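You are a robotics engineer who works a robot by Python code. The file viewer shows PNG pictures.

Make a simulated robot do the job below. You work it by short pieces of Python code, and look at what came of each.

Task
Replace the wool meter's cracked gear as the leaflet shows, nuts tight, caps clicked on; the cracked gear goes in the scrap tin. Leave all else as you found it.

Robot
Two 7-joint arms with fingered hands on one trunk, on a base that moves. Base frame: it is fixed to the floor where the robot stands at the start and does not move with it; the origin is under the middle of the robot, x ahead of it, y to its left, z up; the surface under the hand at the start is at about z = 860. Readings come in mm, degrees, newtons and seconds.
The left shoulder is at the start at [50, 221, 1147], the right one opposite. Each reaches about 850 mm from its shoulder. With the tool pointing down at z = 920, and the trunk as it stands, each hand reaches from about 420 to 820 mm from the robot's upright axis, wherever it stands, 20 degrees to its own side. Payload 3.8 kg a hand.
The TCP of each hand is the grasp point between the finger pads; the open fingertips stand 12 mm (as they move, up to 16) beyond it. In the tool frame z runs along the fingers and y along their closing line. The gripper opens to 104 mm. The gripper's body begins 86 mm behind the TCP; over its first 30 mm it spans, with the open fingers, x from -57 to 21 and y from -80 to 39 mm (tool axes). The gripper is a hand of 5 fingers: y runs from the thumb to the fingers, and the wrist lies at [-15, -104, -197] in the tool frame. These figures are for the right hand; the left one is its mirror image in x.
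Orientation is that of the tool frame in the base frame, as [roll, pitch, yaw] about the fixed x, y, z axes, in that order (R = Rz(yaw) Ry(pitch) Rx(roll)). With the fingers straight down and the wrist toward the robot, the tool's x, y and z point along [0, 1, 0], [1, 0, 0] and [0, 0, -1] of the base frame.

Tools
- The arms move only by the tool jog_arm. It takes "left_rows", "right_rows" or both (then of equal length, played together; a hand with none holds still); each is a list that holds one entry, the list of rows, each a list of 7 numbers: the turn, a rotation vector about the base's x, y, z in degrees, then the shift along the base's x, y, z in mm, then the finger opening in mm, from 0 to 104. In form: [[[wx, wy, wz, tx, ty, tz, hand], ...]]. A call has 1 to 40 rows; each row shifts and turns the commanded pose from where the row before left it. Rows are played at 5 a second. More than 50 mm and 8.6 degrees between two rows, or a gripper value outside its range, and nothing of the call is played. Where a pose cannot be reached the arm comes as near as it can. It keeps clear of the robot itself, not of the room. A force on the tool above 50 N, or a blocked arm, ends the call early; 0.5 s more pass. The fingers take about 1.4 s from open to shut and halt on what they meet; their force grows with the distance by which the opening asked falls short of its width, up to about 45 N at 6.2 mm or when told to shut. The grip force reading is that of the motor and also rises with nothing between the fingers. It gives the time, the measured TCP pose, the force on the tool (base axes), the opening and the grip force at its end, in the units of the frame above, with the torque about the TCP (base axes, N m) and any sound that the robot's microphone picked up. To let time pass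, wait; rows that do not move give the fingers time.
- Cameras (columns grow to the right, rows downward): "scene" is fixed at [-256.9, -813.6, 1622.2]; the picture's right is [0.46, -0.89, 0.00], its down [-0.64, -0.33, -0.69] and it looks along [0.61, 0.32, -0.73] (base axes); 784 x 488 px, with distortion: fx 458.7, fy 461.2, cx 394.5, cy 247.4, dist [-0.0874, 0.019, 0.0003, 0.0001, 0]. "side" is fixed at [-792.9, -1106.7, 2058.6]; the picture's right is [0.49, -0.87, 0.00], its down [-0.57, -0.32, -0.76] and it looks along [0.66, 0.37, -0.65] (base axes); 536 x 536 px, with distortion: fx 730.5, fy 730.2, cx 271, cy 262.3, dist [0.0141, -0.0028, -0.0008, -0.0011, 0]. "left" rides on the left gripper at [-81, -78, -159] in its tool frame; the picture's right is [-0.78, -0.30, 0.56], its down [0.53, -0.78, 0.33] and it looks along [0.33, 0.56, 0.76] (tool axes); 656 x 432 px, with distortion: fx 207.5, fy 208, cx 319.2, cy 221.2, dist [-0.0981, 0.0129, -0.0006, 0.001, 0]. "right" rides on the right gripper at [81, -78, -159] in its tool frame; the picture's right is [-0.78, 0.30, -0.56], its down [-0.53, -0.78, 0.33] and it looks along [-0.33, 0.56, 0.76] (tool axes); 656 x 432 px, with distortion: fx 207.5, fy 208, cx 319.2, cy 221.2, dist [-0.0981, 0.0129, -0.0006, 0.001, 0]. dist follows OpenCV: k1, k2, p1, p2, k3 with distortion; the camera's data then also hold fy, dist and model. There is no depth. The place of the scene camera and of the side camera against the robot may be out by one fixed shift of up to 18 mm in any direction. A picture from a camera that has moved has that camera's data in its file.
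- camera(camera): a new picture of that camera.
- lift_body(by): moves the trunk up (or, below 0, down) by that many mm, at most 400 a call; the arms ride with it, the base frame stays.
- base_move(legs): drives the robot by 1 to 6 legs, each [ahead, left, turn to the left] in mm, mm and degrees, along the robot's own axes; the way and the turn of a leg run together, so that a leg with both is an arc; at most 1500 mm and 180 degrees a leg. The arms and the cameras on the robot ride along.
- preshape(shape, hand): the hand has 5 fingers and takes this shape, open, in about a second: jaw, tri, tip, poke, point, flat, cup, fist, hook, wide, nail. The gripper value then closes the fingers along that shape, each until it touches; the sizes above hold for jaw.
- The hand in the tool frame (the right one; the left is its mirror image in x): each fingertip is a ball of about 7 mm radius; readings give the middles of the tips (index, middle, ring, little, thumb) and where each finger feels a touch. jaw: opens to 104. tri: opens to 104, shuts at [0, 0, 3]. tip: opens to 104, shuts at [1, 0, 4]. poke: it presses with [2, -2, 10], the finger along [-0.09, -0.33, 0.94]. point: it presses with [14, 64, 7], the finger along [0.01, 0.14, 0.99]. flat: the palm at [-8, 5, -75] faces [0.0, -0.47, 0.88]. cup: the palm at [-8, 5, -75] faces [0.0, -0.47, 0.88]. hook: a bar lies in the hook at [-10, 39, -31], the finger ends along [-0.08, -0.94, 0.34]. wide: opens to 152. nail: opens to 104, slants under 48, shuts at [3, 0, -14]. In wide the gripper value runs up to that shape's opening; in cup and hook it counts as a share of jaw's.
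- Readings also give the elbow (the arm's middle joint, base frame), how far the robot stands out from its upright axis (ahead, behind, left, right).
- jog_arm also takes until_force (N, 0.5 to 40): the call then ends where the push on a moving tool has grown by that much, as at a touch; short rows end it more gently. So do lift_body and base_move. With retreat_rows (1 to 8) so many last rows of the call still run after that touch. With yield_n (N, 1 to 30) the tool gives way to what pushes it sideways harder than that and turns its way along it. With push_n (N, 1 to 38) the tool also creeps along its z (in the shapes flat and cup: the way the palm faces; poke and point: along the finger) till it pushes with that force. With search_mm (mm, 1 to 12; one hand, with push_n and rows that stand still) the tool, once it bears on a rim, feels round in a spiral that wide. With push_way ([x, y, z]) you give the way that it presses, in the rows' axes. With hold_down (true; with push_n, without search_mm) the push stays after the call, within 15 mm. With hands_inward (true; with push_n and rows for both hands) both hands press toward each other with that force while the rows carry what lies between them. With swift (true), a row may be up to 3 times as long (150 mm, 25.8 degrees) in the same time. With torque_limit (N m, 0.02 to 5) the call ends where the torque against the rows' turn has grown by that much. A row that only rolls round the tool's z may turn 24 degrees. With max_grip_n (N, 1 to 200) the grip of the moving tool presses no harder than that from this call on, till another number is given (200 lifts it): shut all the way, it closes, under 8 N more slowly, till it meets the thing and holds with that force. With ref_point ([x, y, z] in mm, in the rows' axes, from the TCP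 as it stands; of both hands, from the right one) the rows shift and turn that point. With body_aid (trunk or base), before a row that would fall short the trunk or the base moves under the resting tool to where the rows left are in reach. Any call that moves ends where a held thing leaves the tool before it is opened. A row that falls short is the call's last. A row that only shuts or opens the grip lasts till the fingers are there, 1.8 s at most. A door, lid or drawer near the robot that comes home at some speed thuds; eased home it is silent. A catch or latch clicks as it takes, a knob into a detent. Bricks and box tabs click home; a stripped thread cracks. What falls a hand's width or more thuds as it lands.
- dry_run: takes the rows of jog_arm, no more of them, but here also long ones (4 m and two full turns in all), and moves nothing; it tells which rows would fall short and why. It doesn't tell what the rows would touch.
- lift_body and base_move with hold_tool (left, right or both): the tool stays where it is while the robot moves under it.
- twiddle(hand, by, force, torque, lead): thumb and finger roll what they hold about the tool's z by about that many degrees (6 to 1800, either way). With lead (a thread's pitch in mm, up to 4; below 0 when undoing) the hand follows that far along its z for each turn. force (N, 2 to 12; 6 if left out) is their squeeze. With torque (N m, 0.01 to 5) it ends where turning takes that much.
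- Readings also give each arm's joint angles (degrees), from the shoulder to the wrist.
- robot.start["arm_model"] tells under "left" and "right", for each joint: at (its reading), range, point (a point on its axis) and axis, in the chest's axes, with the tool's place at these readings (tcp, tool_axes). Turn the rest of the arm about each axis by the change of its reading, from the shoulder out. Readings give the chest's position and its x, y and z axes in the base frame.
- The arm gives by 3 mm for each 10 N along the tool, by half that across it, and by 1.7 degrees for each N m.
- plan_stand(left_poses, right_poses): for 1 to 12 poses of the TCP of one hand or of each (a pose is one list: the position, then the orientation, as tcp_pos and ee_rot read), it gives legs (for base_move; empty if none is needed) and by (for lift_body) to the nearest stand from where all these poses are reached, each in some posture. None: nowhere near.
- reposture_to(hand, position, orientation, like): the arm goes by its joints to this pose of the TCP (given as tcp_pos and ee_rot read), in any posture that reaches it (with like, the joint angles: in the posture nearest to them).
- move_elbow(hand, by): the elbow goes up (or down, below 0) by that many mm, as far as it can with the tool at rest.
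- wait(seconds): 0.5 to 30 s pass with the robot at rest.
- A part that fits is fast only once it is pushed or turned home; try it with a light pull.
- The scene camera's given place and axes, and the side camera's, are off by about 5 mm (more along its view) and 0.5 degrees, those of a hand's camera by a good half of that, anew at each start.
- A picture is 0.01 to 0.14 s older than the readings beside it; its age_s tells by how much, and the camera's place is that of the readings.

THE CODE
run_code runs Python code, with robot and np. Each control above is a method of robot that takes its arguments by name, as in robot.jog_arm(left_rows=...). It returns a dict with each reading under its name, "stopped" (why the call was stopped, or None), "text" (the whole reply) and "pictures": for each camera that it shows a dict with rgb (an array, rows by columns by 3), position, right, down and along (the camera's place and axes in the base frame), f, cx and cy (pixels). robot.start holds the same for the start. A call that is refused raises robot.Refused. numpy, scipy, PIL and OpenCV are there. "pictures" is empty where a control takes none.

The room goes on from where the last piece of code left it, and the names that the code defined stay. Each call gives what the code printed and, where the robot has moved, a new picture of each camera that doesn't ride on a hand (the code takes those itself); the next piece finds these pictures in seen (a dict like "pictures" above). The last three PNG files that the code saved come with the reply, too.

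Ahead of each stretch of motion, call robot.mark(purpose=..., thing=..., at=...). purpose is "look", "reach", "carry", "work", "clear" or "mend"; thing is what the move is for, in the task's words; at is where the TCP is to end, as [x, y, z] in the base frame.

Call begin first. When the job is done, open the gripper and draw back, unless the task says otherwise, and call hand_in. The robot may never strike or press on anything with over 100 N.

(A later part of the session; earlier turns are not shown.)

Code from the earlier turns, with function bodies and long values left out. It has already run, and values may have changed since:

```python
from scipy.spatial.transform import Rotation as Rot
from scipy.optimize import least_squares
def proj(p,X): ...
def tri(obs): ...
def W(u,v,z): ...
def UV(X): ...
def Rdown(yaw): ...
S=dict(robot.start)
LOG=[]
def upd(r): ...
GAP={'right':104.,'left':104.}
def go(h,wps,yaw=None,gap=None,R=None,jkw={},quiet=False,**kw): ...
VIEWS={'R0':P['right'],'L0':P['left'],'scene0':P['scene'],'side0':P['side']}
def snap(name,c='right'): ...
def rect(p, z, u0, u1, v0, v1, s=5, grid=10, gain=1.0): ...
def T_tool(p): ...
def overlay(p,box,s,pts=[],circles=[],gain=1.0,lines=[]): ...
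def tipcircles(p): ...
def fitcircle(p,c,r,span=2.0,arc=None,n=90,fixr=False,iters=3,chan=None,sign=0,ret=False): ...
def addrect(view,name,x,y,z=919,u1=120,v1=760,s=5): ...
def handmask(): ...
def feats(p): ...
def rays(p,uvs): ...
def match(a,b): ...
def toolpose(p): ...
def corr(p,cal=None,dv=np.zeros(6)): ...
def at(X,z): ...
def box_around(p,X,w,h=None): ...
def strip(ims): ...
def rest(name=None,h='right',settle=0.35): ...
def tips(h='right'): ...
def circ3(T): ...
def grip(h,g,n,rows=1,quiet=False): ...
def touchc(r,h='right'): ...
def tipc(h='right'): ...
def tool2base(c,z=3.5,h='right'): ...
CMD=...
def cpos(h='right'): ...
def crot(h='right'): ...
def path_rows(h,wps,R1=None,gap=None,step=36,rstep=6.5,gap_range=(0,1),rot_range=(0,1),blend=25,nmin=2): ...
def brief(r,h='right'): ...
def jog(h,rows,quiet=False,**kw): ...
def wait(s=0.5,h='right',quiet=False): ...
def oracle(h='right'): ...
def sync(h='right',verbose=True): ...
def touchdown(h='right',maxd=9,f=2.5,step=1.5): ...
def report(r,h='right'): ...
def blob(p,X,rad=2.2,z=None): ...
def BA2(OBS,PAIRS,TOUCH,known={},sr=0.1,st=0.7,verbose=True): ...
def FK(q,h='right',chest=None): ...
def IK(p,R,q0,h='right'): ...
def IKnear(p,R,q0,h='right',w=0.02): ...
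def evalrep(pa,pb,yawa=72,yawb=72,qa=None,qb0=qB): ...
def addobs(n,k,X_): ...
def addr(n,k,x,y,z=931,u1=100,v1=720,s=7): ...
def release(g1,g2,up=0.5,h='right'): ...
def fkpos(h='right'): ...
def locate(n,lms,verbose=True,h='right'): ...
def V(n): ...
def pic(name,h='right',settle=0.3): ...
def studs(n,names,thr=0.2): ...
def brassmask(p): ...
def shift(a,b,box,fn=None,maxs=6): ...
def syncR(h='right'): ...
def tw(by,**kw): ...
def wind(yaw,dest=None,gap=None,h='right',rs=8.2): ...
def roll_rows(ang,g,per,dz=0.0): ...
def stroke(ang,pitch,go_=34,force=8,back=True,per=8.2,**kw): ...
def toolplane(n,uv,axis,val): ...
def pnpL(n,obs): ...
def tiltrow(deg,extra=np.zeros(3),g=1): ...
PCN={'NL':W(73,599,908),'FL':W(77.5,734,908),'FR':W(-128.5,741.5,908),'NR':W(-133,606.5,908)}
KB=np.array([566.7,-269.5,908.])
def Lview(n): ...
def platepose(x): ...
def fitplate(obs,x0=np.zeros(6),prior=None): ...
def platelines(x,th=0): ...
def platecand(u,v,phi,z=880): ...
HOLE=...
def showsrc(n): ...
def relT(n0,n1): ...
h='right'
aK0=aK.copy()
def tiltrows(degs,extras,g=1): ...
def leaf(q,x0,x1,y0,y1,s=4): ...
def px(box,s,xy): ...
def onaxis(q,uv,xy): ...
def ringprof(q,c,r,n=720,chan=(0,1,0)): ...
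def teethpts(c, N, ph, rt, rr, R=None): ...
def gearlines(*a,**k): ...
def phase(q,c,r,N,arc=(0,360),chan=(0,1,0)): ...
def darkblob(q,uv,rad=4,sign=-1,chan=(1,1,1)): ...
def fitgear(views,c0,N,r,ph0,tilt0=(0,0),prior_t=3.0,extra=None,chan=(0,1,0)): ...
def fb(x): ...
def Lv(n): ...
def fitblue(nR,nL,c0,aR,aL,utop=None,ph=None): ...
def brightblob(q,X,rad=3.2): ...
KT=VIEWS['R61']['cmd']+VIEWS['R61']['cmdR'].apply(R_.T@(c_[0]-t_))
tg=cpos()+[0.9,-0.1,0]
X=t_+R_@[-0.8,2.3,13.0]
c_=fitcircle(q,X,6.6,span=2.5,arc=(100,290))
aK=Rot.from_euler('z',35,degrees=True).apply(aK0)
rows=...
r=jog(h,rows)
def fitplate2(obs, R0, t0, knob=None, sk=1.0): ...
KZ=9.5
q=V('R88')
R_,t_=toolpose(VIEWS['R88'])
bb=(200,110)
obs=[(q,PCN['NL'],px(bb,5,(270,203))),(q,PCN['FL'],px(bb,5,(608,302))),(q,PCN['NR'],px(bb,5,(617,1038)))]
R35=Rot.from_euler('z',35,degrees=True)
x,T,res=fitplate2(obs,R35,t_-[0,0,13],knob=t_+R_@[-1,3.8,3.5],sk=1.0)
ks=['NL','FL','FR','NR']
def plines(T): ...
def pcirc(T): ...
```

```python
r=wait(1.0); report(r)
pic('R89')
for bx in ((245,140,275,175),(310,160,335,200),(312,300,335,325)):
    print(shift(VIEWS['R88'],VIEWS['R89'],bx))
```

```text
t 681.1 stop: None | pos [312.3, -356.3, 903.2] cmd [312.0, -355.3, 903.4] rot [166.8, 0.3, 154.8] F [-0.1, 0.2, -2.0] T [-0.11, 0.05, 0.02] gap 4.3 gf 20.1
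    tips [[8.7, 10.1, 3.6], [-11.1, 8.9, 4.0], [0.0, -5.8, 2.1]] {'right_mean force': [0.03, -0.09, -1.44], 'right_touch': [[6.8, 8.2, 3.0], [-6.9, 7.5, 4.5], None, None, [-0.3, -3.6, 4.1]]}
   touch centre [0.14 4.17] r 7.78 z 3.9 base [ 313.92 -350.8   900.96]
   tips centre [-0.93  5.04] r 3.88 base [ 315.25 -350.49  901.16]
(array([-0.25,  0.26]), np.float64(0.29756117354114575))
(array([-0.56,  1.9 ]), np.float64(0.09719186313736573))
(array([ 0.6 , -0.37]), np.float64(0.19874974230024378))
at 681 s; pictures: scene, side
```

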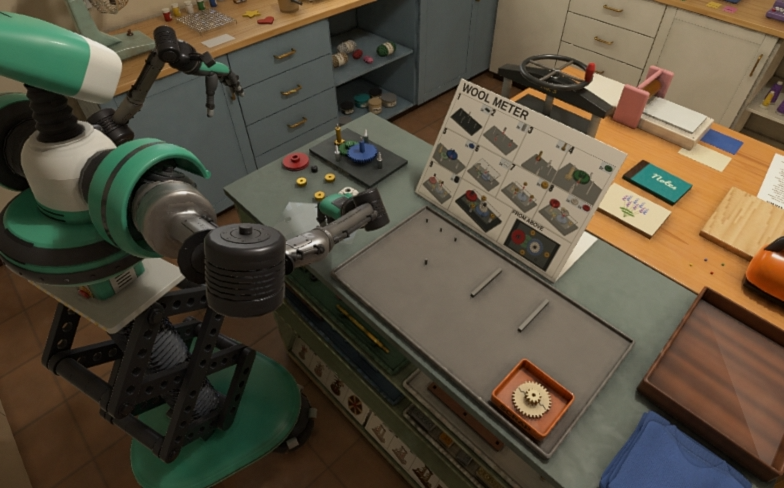

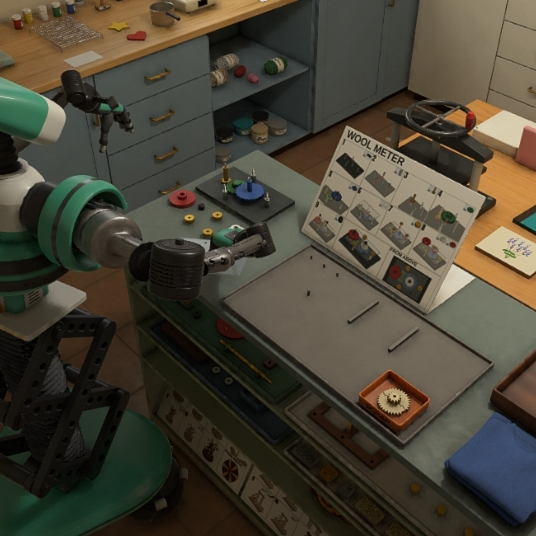

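```python
r=wait(1.0); report(r)
pic('R90')
for bx in ((245,140,275,175),(310,160,335,200),(312,300,335,325)):
    print(shift(VIEWS['R89'],VIEWS['R90'],bx))
strip([overlay(VIEWS[n],(240,130,360,330),4,gain=1.3) for n in ('R88','R89','R90')]).save('a.png')
```

```text
t 682.1 stop: None | pos [312.3, -356.2, 903.5] cmd [312.0, -355.3, 903.4] rot [166.7, 0.3, 154.8] F [-0.2, 0.3, -0.5] T [0.03, 0.03, 0.02] gap 5.6 gf 19.7
    tips [[9.9, 10.8, 3.3], [-10.7, 2.3, 1.5], [0.3, -3.6, 1.3]] {'right_mean force': [-0.11, -0.13, -1.68], 'right_touch': [[6.1, 10.4, 3.2], [-6.0, 6.4, -0.8], None, None, [0.2, 1.1, 2.1]]}
   touch centre [0.34 7.54] r 6.44 z 1.5 base [ 315.13 -347.75  901.74]
   tips centre [-0.81  7.54] r 4.19 base [ 316.17 -348.23  901.74]
(array([0.01, 0.47]), np.float64(0.5949070425942498))
(array([0.5 , 8.58]), np.float64(0.4063398829535073))
(array([ 1.71, -1.93]), np.float64(0.7704214343183728))
at 682 s; pictures: scene, side, a.png
```

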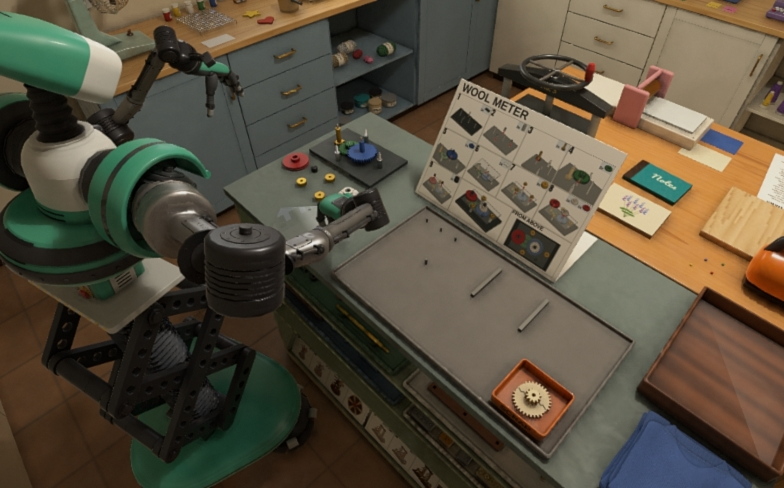

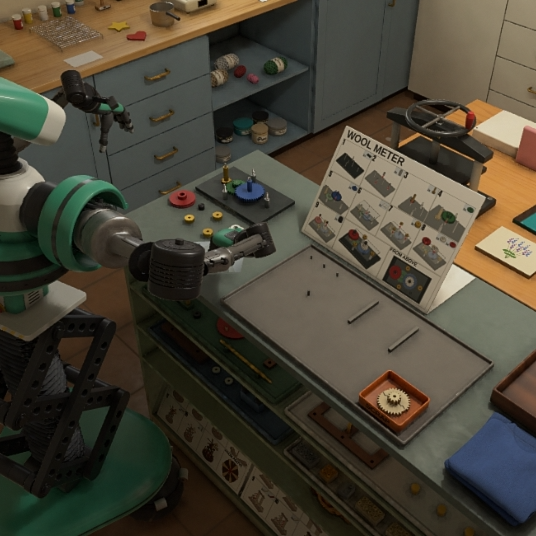

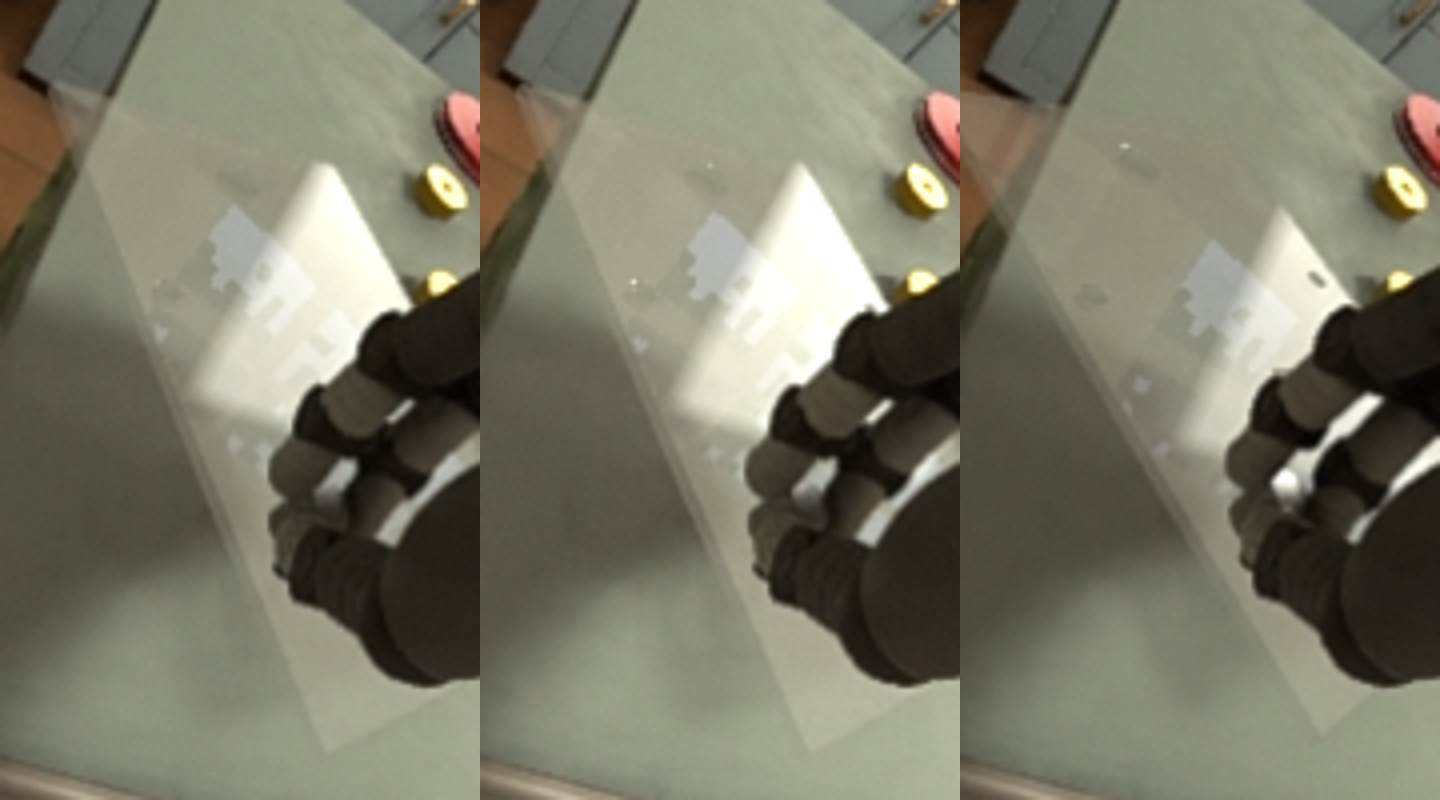

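```python
robot.mark(purpose='mend',thing='clear plate',at=[312.3,-354.6,879.5])
rows=[[0,0,0,0,0,-d,1] for d in (4,5,5,4)]+tiltrows([-13.4*f for f in (0.25,0.3,0.3,0.15)],[[0,0,-3],[0,0,-1.8],[0,0,-0.8],[0,0,-0.3]])
r=jog(h,rows,until_force=7); sync(); report(r)
pic('R91')
overlay(VIEWS['R91'],(200,110,420,340),5,gain=1.3).save('a.png')
```

```text
t 683.6 stop: stopped in row 6 (right hand): the held thing left the tool; the commanded pose is now the measured one | pos [311.4, -355.7, 886.8] cmd [312.3, -354.6, 880.1] rot [166.6, 0.4, 154.8] F [0.7, 0.1, 1.5] T [0.02, -0.01, 0.0] gap 0.0 gf 20.0
    tips [[8.3, 8.3, 4.3], [-9.6, -2.6, -1.2], [2.9, 1.3, -0.6]] {'stopped in row 6 (right hand)': 'the held thing left the tool; the commanded pose is now the measured one'}
sync [-4.02 -6.32  5.79] -> [ 308.28 -360.91  885.89]
   tips centre [-8.43 15.62] r 11.26 base [ 322.52 -350.32  882.39]
at 684 s; pictures: scene, side, a.png
```

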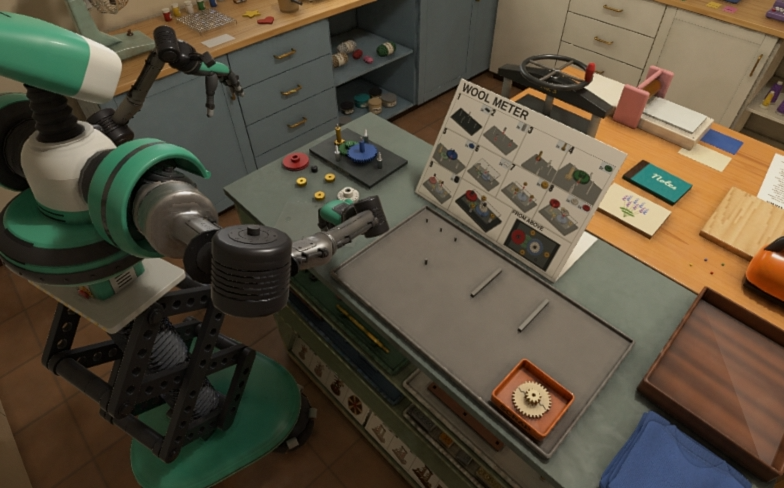

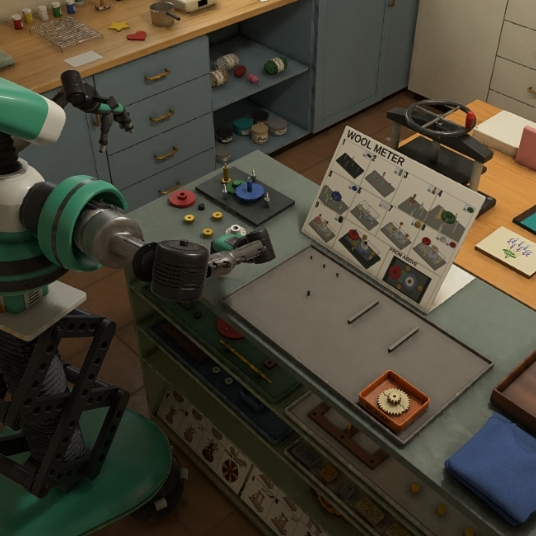

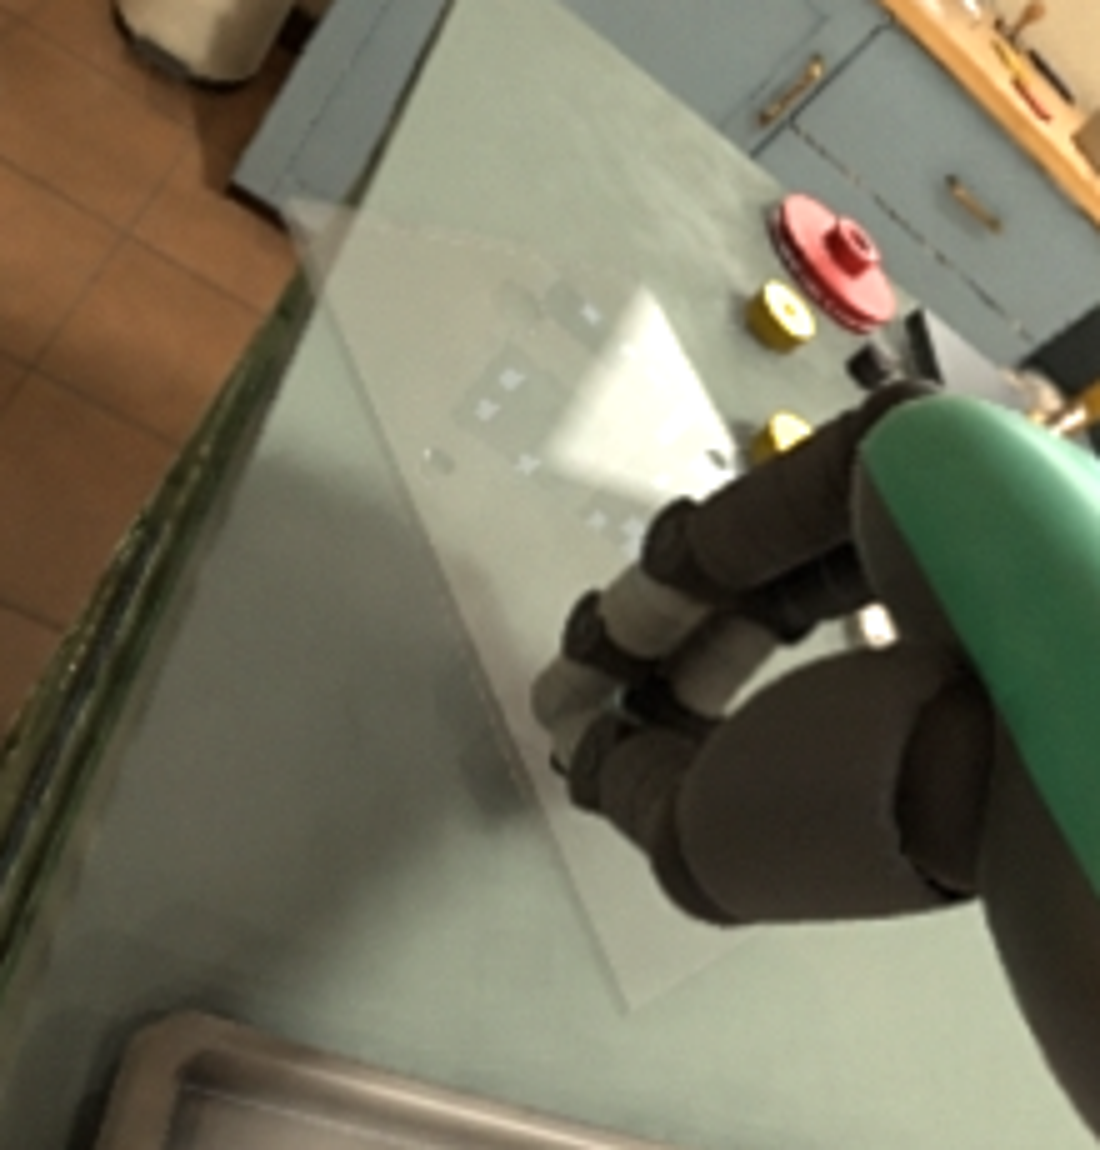

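```python
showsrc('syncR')
CMD[h][1]=Rot.from_euler('xyz',S['right_ee_rot'],degrees=True); sync(); print(crot().as_euler('xyz',degrees=True))
for e in LOG:
    if e.get('right_shape')=='tip' and 'right_fingertips' in e and (LOG.index(e)%25==0):
        print(e['t'],e['right_finger_gap'],e['right_grasp_force'],e['right_fingertips'],e.get('right_touch') and [e['right_touch'][0],e['right_touch'][4]])
print()
for e in LOG:
    if 555<e['t']<586: print(e['t'],e['right_shape'],e['right_tcp_pos'],e['right_ee_rot'],e['right_finger_gap'],e['right_grasp_force'],[e['right_fingertips'][i] for i in(0,1,4)],e.get('right_touch') and [e['right_touch'][i] for i in(0,1,4)],e['right_torque'])
```

```text
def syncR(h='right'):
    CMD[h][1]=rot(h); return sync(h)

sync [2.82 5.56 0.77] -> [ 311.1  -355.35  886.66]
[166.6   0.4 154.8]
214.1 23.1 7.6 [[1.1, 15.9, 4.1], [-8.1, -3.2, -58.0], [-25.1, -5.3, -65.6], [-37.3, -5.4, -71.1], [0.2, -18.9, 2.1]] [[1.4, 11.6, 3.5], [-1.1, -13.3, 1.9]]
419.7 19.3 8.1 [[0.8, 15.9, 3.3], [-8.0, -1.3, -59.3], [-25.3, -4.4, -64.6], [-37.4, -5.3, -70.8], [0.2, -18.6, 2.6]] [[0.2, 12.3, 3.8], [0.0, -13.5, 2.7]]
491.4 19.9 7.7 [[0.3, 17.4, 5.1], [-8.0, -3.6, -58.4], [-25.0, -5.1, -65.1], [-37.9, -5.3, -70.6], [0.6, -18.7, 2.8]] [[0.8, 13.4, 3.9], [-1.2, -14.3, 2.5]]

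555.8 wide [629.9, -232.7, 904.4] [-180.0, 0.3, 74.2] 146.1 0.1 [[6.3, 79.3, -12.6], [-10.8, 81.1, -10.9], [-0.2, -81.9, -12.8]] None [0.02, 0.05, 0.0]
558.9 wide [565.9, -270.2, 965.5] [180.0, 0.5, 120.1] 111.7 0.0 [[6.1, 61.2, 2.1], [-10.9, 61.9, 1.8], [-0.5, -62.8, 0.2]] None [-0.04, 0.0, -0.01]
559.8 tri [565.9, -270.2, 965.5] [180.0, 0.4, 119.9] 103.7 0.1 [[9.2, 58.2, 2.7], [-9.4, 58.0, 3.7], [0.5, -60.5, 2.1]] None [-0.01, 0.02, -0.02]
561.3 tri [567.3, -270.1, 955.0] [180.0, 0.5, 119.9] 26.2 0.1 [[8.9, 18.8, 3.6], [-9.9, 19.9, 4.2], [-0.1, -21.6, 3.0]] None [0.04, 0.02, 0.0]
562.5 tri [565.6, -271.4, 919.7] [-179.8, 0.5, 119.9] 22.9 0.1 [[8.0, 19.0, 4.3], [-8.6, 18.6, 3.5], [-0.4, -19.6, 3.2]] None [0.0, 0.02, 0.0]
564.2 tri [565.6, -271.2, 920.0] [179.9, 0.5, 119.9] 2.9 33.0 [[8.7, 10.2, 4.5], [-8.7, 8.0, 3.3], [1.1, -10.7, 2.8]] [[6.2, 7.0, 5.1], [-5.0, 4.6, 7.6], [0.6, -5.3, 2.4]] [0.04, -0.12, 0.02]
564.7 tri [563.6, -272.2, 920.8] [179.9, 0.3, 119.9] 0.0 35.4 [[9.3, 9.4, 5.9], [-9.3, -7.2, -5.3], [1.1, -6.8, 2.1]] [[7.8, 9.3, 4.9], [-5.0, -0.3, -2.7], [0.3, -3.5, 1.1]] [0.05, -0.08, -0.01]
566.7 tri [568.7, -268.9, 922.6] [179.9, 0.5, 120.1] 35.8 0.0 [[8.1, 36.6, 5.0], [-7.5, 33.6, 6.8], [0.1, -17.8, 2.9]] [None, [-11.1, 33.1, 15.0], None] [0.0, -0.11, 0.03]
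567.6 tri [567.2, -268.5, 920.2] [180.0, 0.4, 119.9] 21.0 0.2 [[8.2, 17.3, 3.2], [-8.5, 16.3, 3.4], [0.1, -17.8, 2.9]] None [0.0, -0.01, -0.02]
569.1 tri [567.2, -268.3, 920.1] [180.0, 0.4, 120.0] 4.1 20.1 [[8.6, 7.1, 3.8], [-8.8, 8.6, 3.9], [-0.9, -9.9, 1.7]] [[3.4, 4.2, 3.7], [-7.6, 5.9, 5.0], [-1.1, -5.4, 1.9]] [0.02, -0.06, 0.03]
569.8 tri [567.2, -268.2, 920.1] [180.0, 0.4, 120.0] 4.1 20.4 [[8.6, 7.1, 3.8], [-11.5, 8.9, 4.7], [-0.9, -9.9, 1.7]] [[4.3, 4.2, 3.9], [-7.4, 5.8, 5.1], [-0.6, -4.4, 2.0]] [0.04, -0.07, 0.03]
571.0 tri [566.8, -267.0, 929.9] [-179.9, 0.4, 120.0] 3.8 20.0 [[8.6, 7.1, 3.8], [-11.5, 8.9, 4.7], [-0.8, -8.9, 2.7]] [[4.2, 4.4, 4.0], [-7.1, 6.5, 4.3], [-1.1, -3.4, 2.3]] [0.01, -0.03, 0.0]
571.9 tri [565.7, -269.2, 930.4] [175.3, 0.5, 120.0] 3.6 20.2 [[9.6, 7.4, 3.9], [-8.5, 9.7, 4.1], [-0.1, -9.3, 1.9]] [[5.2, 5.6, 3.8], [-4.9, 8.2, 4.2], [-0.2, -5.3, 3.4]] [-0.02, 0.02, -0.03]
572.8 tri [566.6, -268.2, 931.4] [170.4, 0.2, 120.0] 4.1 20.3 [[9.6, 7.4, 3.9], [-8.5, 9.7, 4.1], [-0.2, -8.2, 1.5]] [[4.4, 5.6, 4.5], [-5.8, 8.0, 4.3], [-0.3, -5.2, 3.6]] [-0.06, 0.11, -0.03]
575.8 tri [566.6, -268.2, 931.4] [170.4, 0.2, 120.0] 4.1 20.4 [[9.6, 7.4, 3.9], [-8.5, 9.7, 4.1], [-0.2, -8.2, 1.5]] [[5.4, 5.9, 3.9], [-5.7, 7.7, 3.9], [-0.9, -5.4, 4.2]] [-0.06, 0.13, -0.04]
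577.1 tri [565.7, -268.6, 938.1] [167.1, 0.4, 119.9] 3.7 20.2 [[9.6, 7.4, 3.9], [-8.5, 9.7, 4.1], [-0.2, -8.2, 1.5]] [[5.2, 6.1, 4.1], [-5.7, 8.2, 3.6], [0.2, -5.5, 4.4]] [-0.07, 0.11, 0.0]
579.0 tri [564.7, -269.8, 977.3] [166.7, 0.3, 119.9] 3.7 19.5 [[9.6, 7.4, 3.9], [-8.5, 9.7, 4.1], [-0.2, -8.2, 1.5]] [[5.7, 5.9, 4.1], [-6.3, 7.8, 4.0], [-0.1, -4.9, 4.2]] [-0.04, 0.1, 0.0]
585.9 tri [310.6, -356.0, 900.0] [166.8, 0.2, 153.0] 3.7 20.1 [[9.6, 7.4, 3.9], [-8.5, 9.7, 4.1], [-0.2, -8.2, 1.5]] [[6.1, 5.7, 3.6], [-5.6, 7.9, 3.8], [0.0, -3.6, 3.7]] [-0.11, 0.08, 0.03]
at 684 s; pictures: scene, side
```

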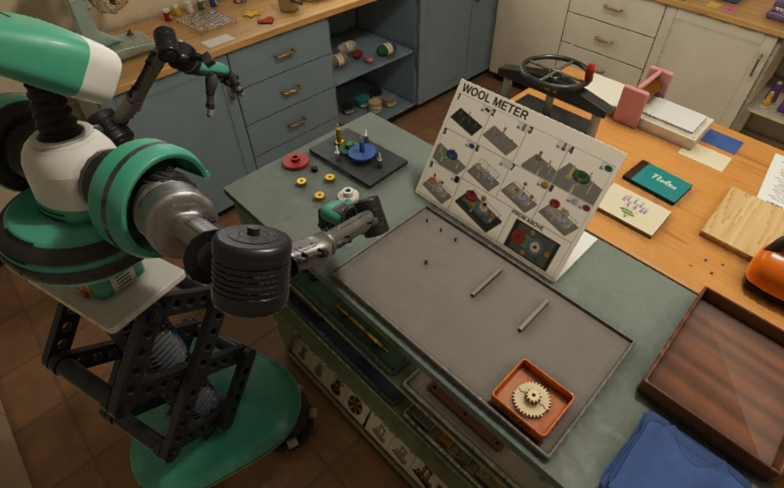

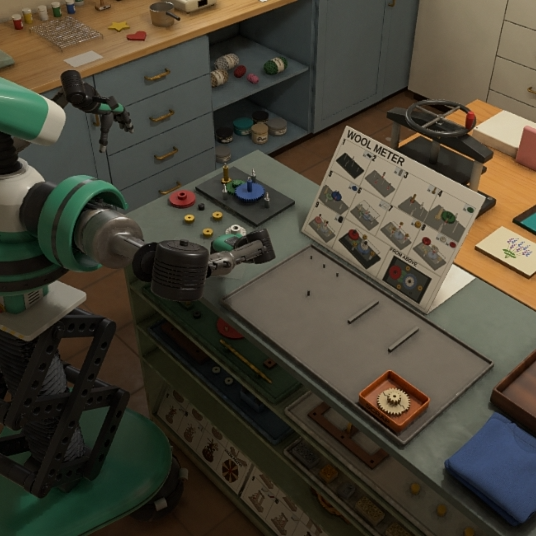

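```python
robot.mark(purpose='mend',thing='clear plate',at=[314,-350,880])
p0=cpos()
rows=path_rows(h,[[312.5,-352.5,906]],Rdown(155),gap=40,rot_range=(0.25,1),gap_range=(0.2,1),step=10)
r=jog(h,rows)
r=upd(robot.preshape(shape='tip',hand='right')); GAP[h]=104; brief(r)
pic('R92'); q=V('R92')
overlay(q,(190,100,400,340),5,pts=[at(KT,866.5),at(KT,882.5)],gain=1.4).save('a.png')
rect(q,866,-330,-20,280,560,s=3,grid=20,gain=1.3).save('b.png')
```

```text
t 685.1 stop: None | pos [313.5, -352.5, 905.8] cmd [312.5, -352.5, 906.0] rot [-179.6, 0.0, 154.9] F [0.5, 0.2, -0.9] T [0.01, 0.0, -0.01] gap 35.2 gf 0.1
    tips [[8.5, 25.8, 4.5], [-8.3, 27.2, 4.2], [0.3, -27.6, 3.5]] {}
t 686.0 stop: None | pos [313.6, -352.7, 905.6] cmd [312.5, -352.5, 906.0] rot [-179.7, 0.0, 154.9] F [0.2, 0.1, -1.0] T [0.0, 0.03, -0.02] gap 91.2 gf 0.1
    tips [[2.7, 58.3, 2.5], [-9.3, -3.6, -43.7], [0.6, -58.4, 1.5]] {}
at 686 s; pictures: scene, side, a.png, b.png
```

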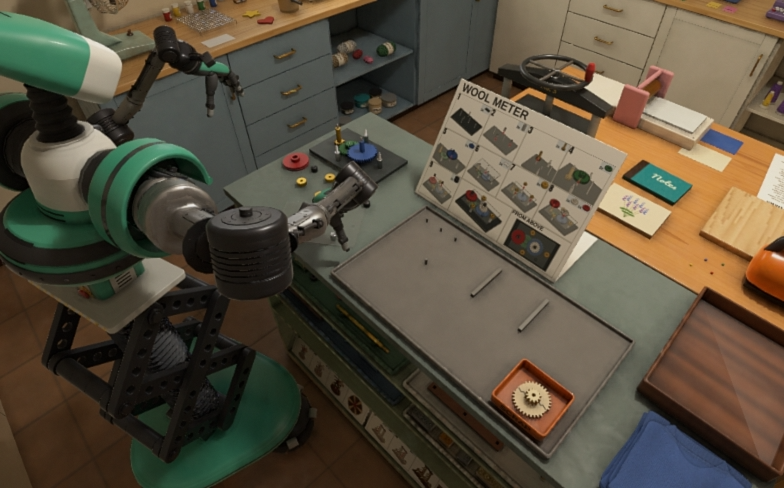

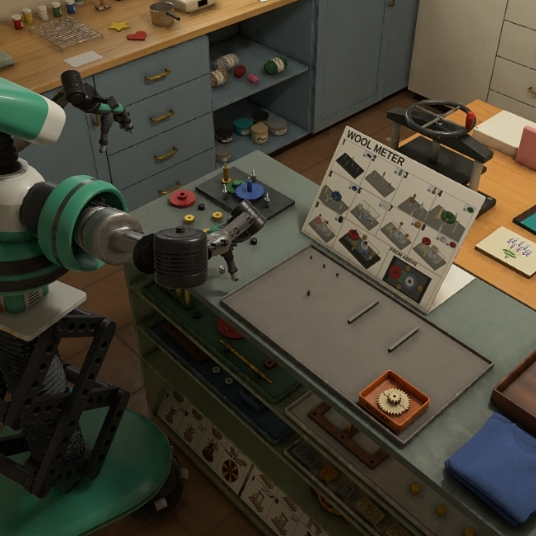

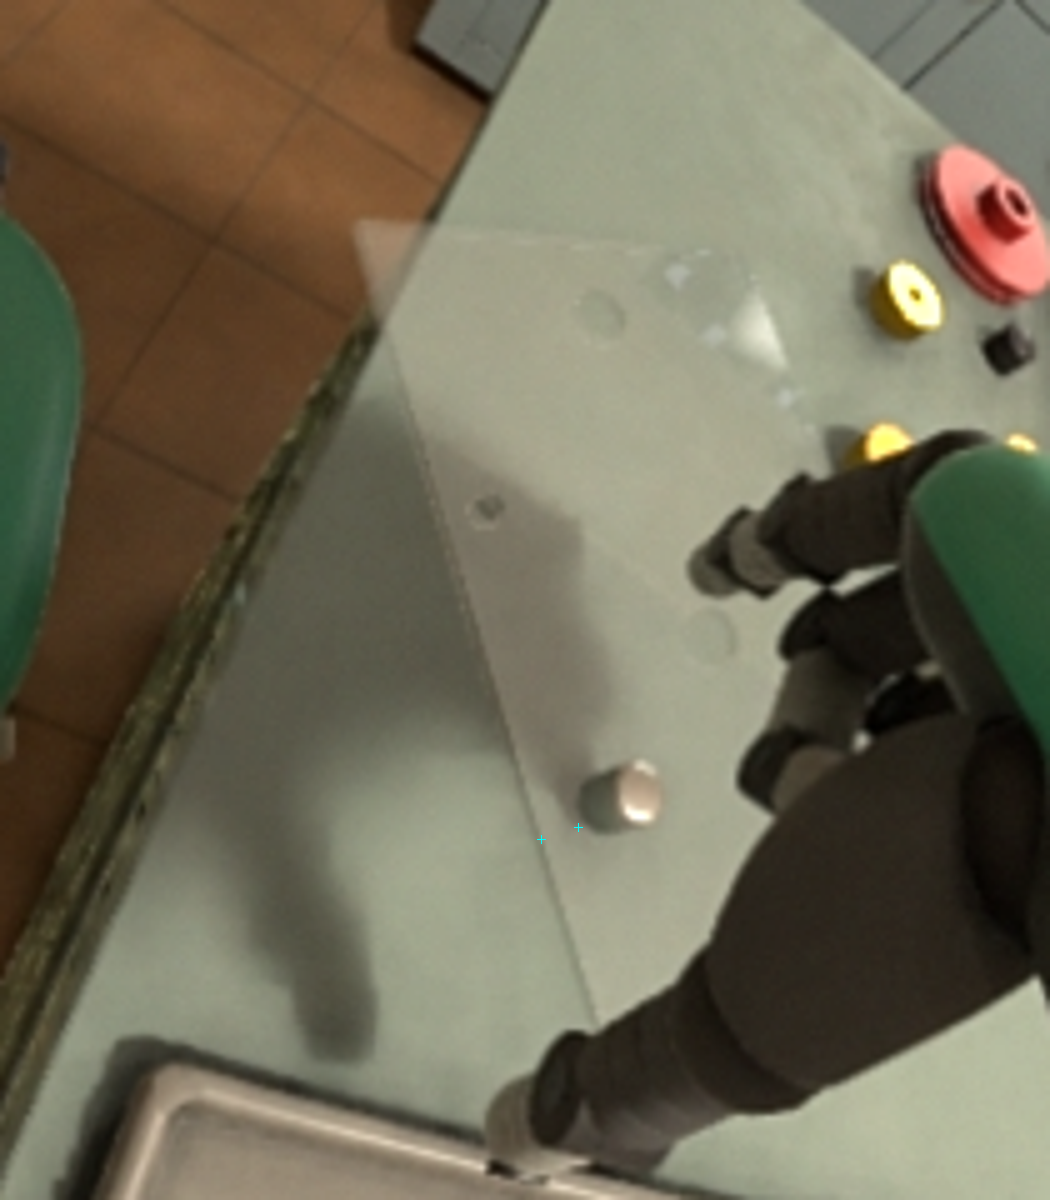

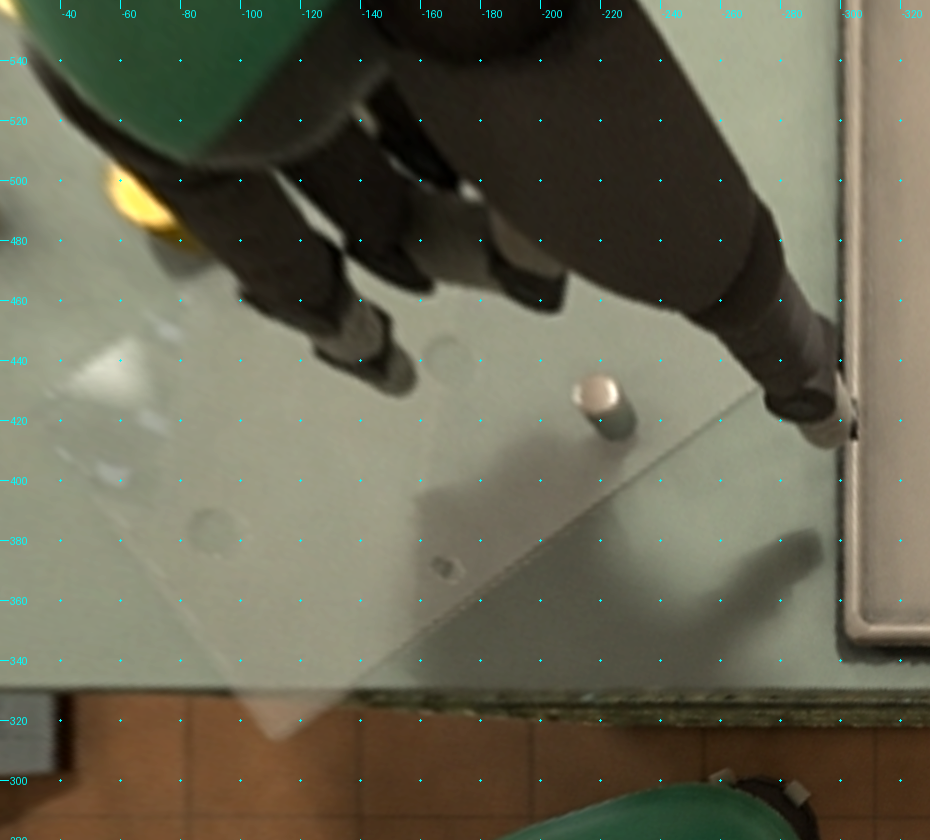

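```python
A_=np.array([HOLE['R'],HOLE['D'],HOLE['near'],PCN['NL'],KB])[:,:2]
c_=fitcircle(q,W(-224.5,420.5,866),6.6,span=2.0,arc=(110,300)); print(c_,UV(c_[0]))
B_=np.array([W(-90.5,382,0),W(-169.5,440,0),W(-168,371,0),W(-112,313,0),c_[0]])[:,:2]
def rigid2(A,B):
    a,b=A-A.mean(0),B-B.mean(0); th=np.arctan2((a[:,0]*b[:,1]-a[:,1]*b[:,0]).sum(),(a*b).sum())
    R=np.array([[np.cos(th),-np.sin(th)],[np.sin(th),np.cos(th)]]); t=B.mean(0)-R@A.mean(0); return np.degrees(th),R,t,(A@R.T+t-B)
th,R2,t2,res=rigid2(A_,B_); print(th,res.round(1))
for k in PCN: X=R2@PCN[k][:2]+t2; print(k,X.round(1),np.round(UV([*X,0]),1))
R_,t_=toolpose(VIEWS['R92']); print('knob tool',(R_.T@(c_[0]-t_)).round(2),t_)
sd=seen['side']; sn=seen['scene']
strip([overlay(VIEWS['D47'],(225,215,285,265),10,gain=1.5),overlay(sd,(225,215,285,265),10,gain=1.5)]).save('a.png')
strip([overlay(VIEWS['S47'],(335,180,395,230),10,gain=1.5),overlay(sn,(335,180,395,230),10,gain=1.5)]).save('b.png')
```

```text
(array([ 329.76, -343.92,  866.  ]), np.float64(6.9994479662394955), 0.9777777777777777) [-225.19  419.9   866.  ]
34.647476508411 [[-0.1 -0.8]
 [ 0.5  0.6]
 [-0.4 -0.1]
 [ 0.1  0.3]
 [-0.2 -0.1]]
NL [ 263.2 -202.9] [-111.7  313.     0. ]
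FL [ 391.2 -159.9] [-31.2 421.5   0. ]
FR [ 457.4 -355.1] [-196.4  544.8    0. ]
NR [ 329.4 -398.1] [-276.9  436.3    0. ]
knob tool [-12.24  15.42  40.11] [ 312.25 -352.6   906.19]
at 686 s; pictures: a.png, b.png
```

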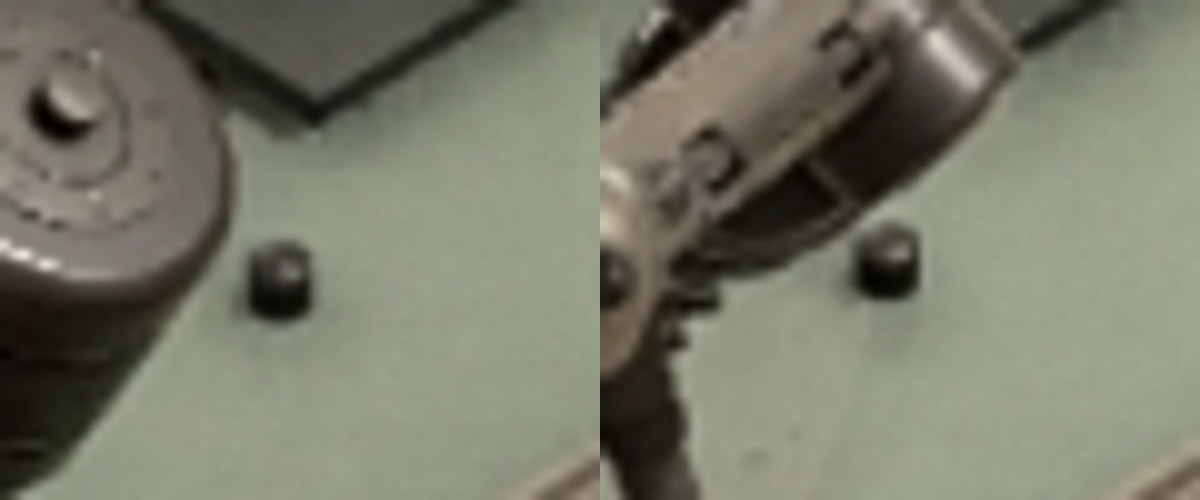

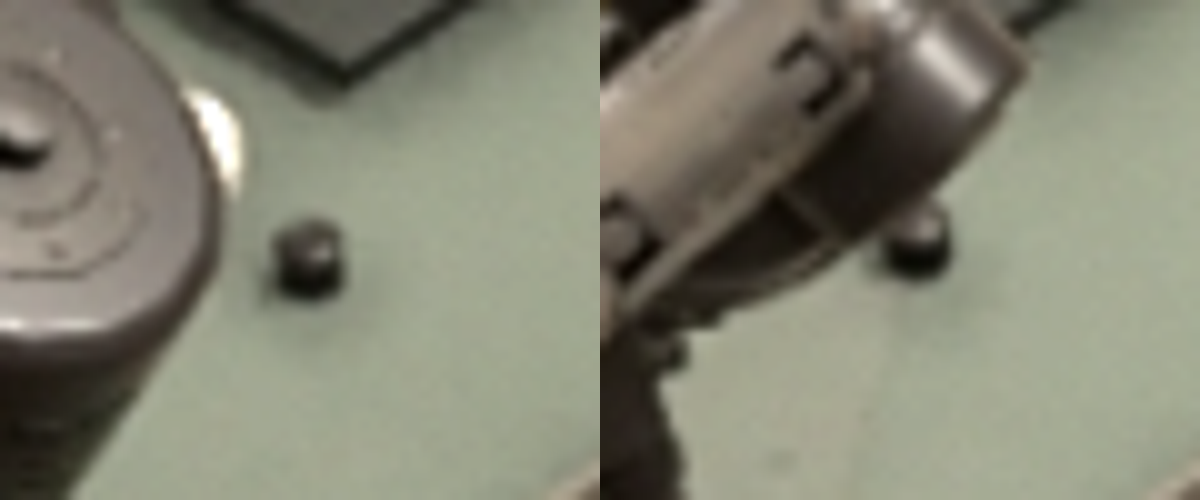

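```python
tg=cpos()+crot().apply([-12.84,16.22,0]); print(tg)
robot.mark(purpose='mend',thing='clear plate',at=list(at(tg,879.5)))
r=go(h,[at(tg,903),at(tg,879.6)],yaw=154.7,gap=24,gap_range=(0,0.55),step=7,blend=8)
pic('R93'); q=V('R93'); R_,t_=toolpose(VIEWS['R93'])
X=t_+R_@[0.6,-0.8,13.3]
c_=fitcircle(q,X,6.6,span=2.5,arc=(100,290)); print(c_, (R_.T@(c_[0]-t_)).round(2))
overlay(q,(280,225,350,305),12,circles=[(c_[0],c_[1]),(c_[0]+[0,0,16],6.5)],pts=[t_+R_@np.array(S['right_fingertips'][i]) for i in (0,4)],gain=1.4).save('a.png')
```

```text
[ 330.99 -343.23  906.  ]
t 688.4 stop: None | pos [330.3, -343.3, 879.1] cmd [331.0, -343.2, 879.6] rot [-179.6, 0.0, 154.9] F [-0.7, -0.4, -0.5] T [0.03, 0.03, -0.01] gap 22.7 gf 0.1
    tips [[0.4, 18.5, 4.3], [-9.0, -4.4, -47.2], [0.0, -19.6, 3.4]] {}
(array([ 328.82, -342.97,  865.02]), np.float64(6.608079873053295), 0.9) [ 0.76 -1.02 13.3 ]
at 688 s; pictures: scene, side, a.png
```

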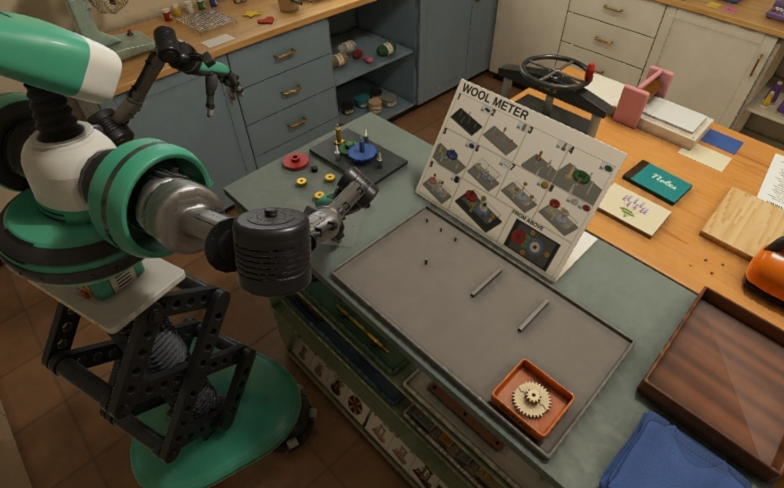

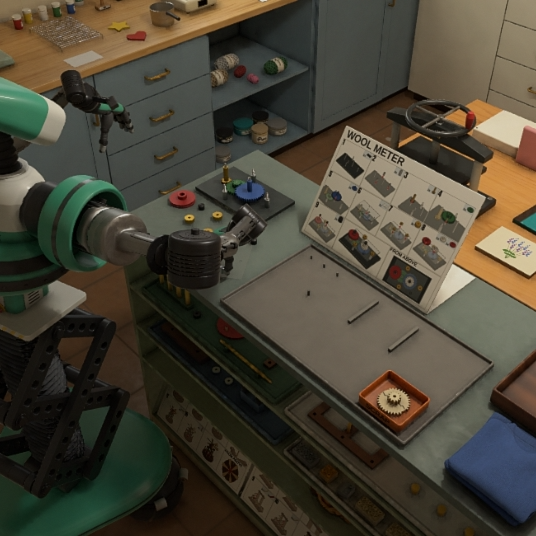

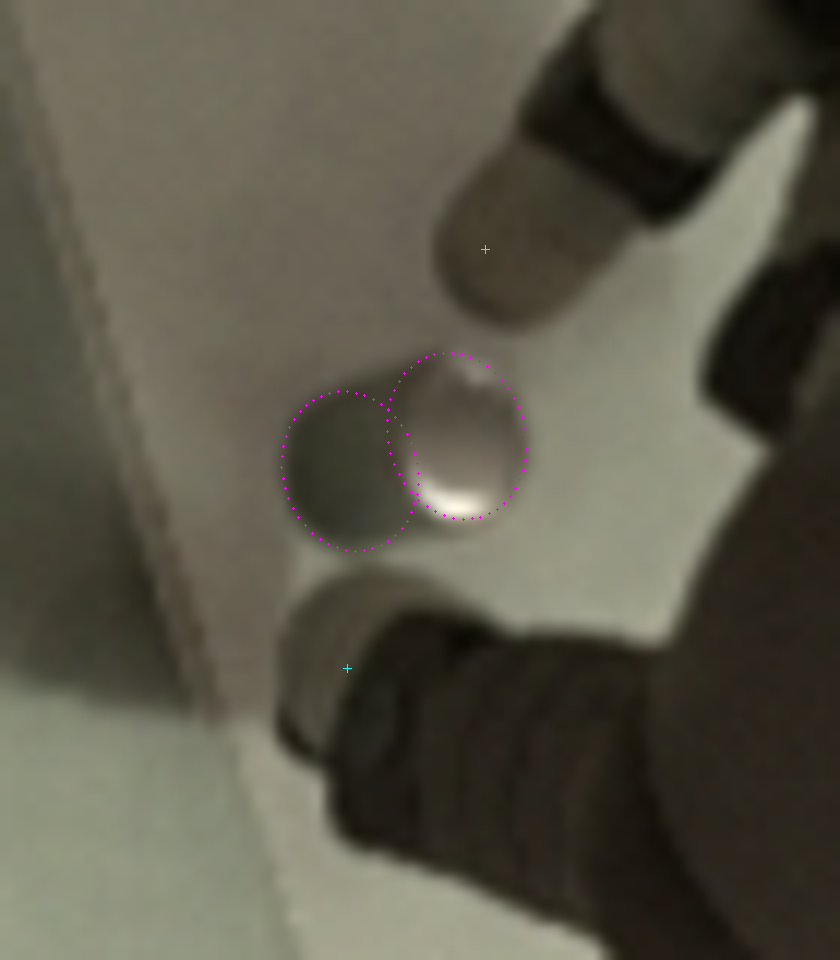

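```python
d=crot().apply([0.5,0,0])
r=jog(h,[[0,0,0,*d,14],[0,0,0,0,0,0,1]],max_grip_n=28)
r=wait(0.8)
pic('R94')
strip([overlay(VIEWS[n],(280,225,350,305),9,gain=1.5) for n in('R93','R94')]).save('a.png')
```

```text
t 689.7 stop: None | pos [331.3, -341.7, 879.0] cmd [330.5, -343.0, 879.6] rot [-179.7, 0.0, 154.9] F [-0.1, 0.1, -0.5] T [0.05, 0.02, -0.02] gap 14.9 gf 28.2
    tips [[1.2, 10.8, 1.6], [-9.5, -3.0, -53.3], [1.0, -11.5, 1.3]] {'right_touch': [[1.0, 6.5, 1.6], None, None, None, [1.1, -6.7, 1.2]]}
t 690.5 stop: None | pos [331.5, -341.8, 879.0] cmd [330.5, -343.0, 879.6] rot [-179.9, -0.2, 154.8] F [-0.5, -0.3, 1.2] T [0.03, -0.01, -0.03] gap 14.6 gf 27.7
    tips [[1.6, 10.0, 2.0], [-7.7, -1.7, -58.1], [1.0, -11.5, 1.3]] {'right_mean force': [0.01, -0.1, -0.31], 'right_touch': [[2.1, 6.2, 1.3], None, None, None, [1.3, -7.6, 1.0]]}
at 690 s; pictures: scene, side, a.png
```

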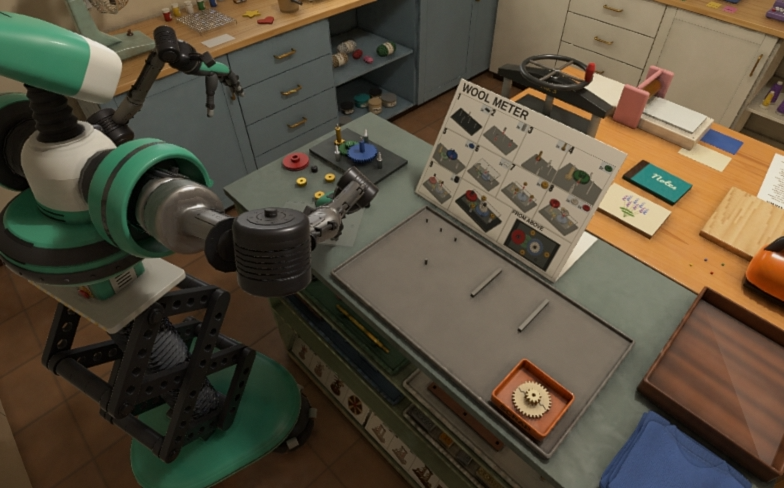

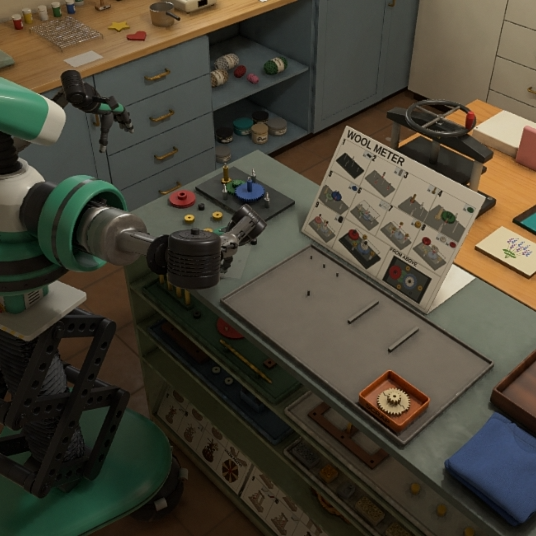

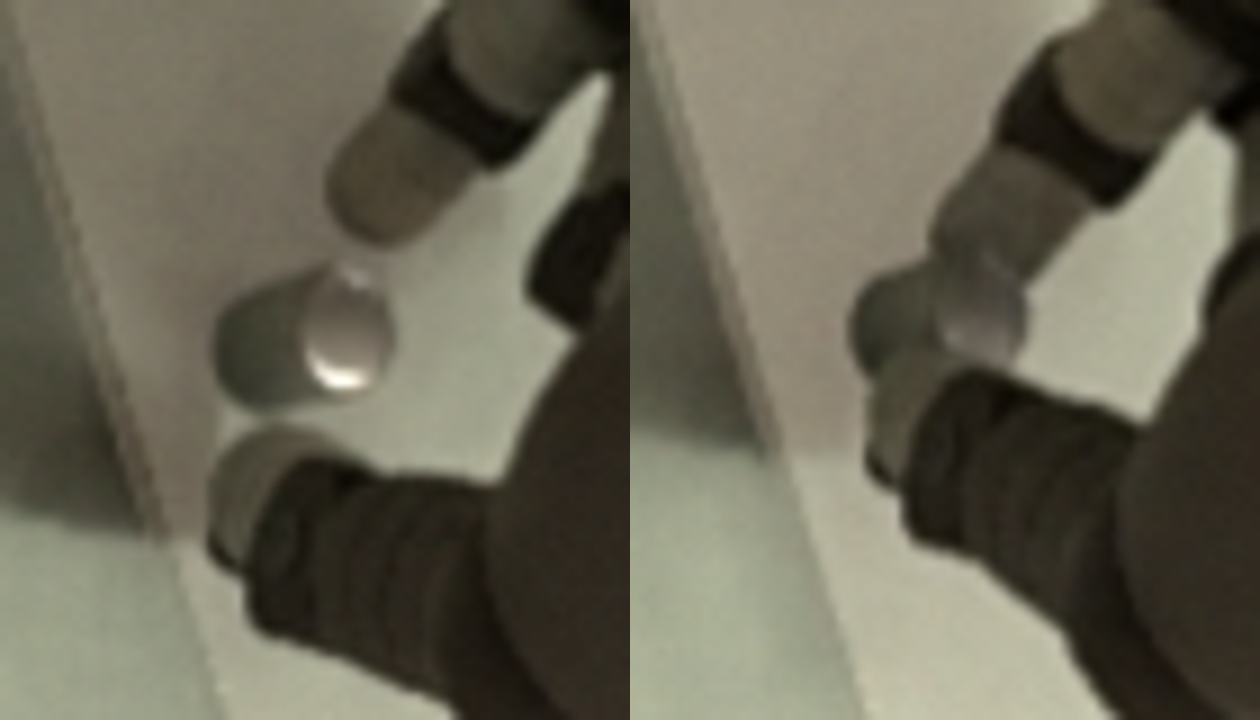

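```python
PV=np.array([1.2,-0.5,1.5])
def tiltrows(degs,extras,g=1):
    R=crot(); rows=[]
    for d,e in zip(degs,extras):
        w=aK*d; pv=R.apply(PV); Q=Rot.from_rotvec(w,degrees=True)
        rows.append([*w,*(pv-Q.apply(pv)+np.array(e,float)),g]); R=Q*R
    return [[float(x) for x in r] for r in rows]
aK=-crot().apply([1,0,0]); aK[2]=0; aK/=np.linalg.norm(aK); print(aK)
rows=tiltrows([1,2,2.5,2.5,0,0],[[-1.5,0,0.2],[-2,0,0.5],[-1,0,1.0],[0,0,2],[0,0,2.5],[0,0,1.8]])
r=jog(h,rows)
pic('R95',settle=0.1)
r=wait(1.0)
pic('R96',settle=0)
for bx in ((245,130,285,175),(312,300,335,325)):
    print(shift(VIEWS['R95'],VIEWS['R96'],bx))
overlay(VIEWS['R96'],(200,100,420,340),5,gain=1.3).save('a.png')
```

```text
[ 0.9  -0.43  0.  ]
t 692.0 stop: None | pos [326.4, -343.6, 885.8] cmd [325.9, -343.2, 887.7] rot [172.3, 0.1, 154.7] F [-0.2, 0.9, -1.3] T [-0.07, 0.06, 0.03] gap 14.3 gf 28.3
    tips [[0.1, 12.2, 3.1], [-7.7, -1.7, -58.1], [-0.3, -10.6, 0.8]] {'right_touch': [[0.9, 8.2, 1.1], None, None, None, [-0.2, -5.9, 0.8]]}
t 693.0 stop: None | pos [325.6, -342.9, 887.4] cmd [325.9, -343.2, 887.7] rot [172.3, 0.0, 154.7] F [0.6, 0.1, -1.3] T [-0.08, 0.07, -0.02] gap 14.3 gf 28.4
    tips [[0.1, 12.2, 3.1], [-7.7, -1.7, -58.1], [-0.3, -10.6, 0.8]] {'right_mean force': [0.11, -0.12, -1.47], 'right_touch': [[1.2, 7.5, 1.7], None, None, None, [-0.3, -5.8, 1.1]]}
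(array([-0.28, -0.04]), np.float64(0.09784480344660947))
(array([0.09, 0.07]), np.float64(0.09014394804441148))
at 693 s; pictures: scene, side, a.png
```

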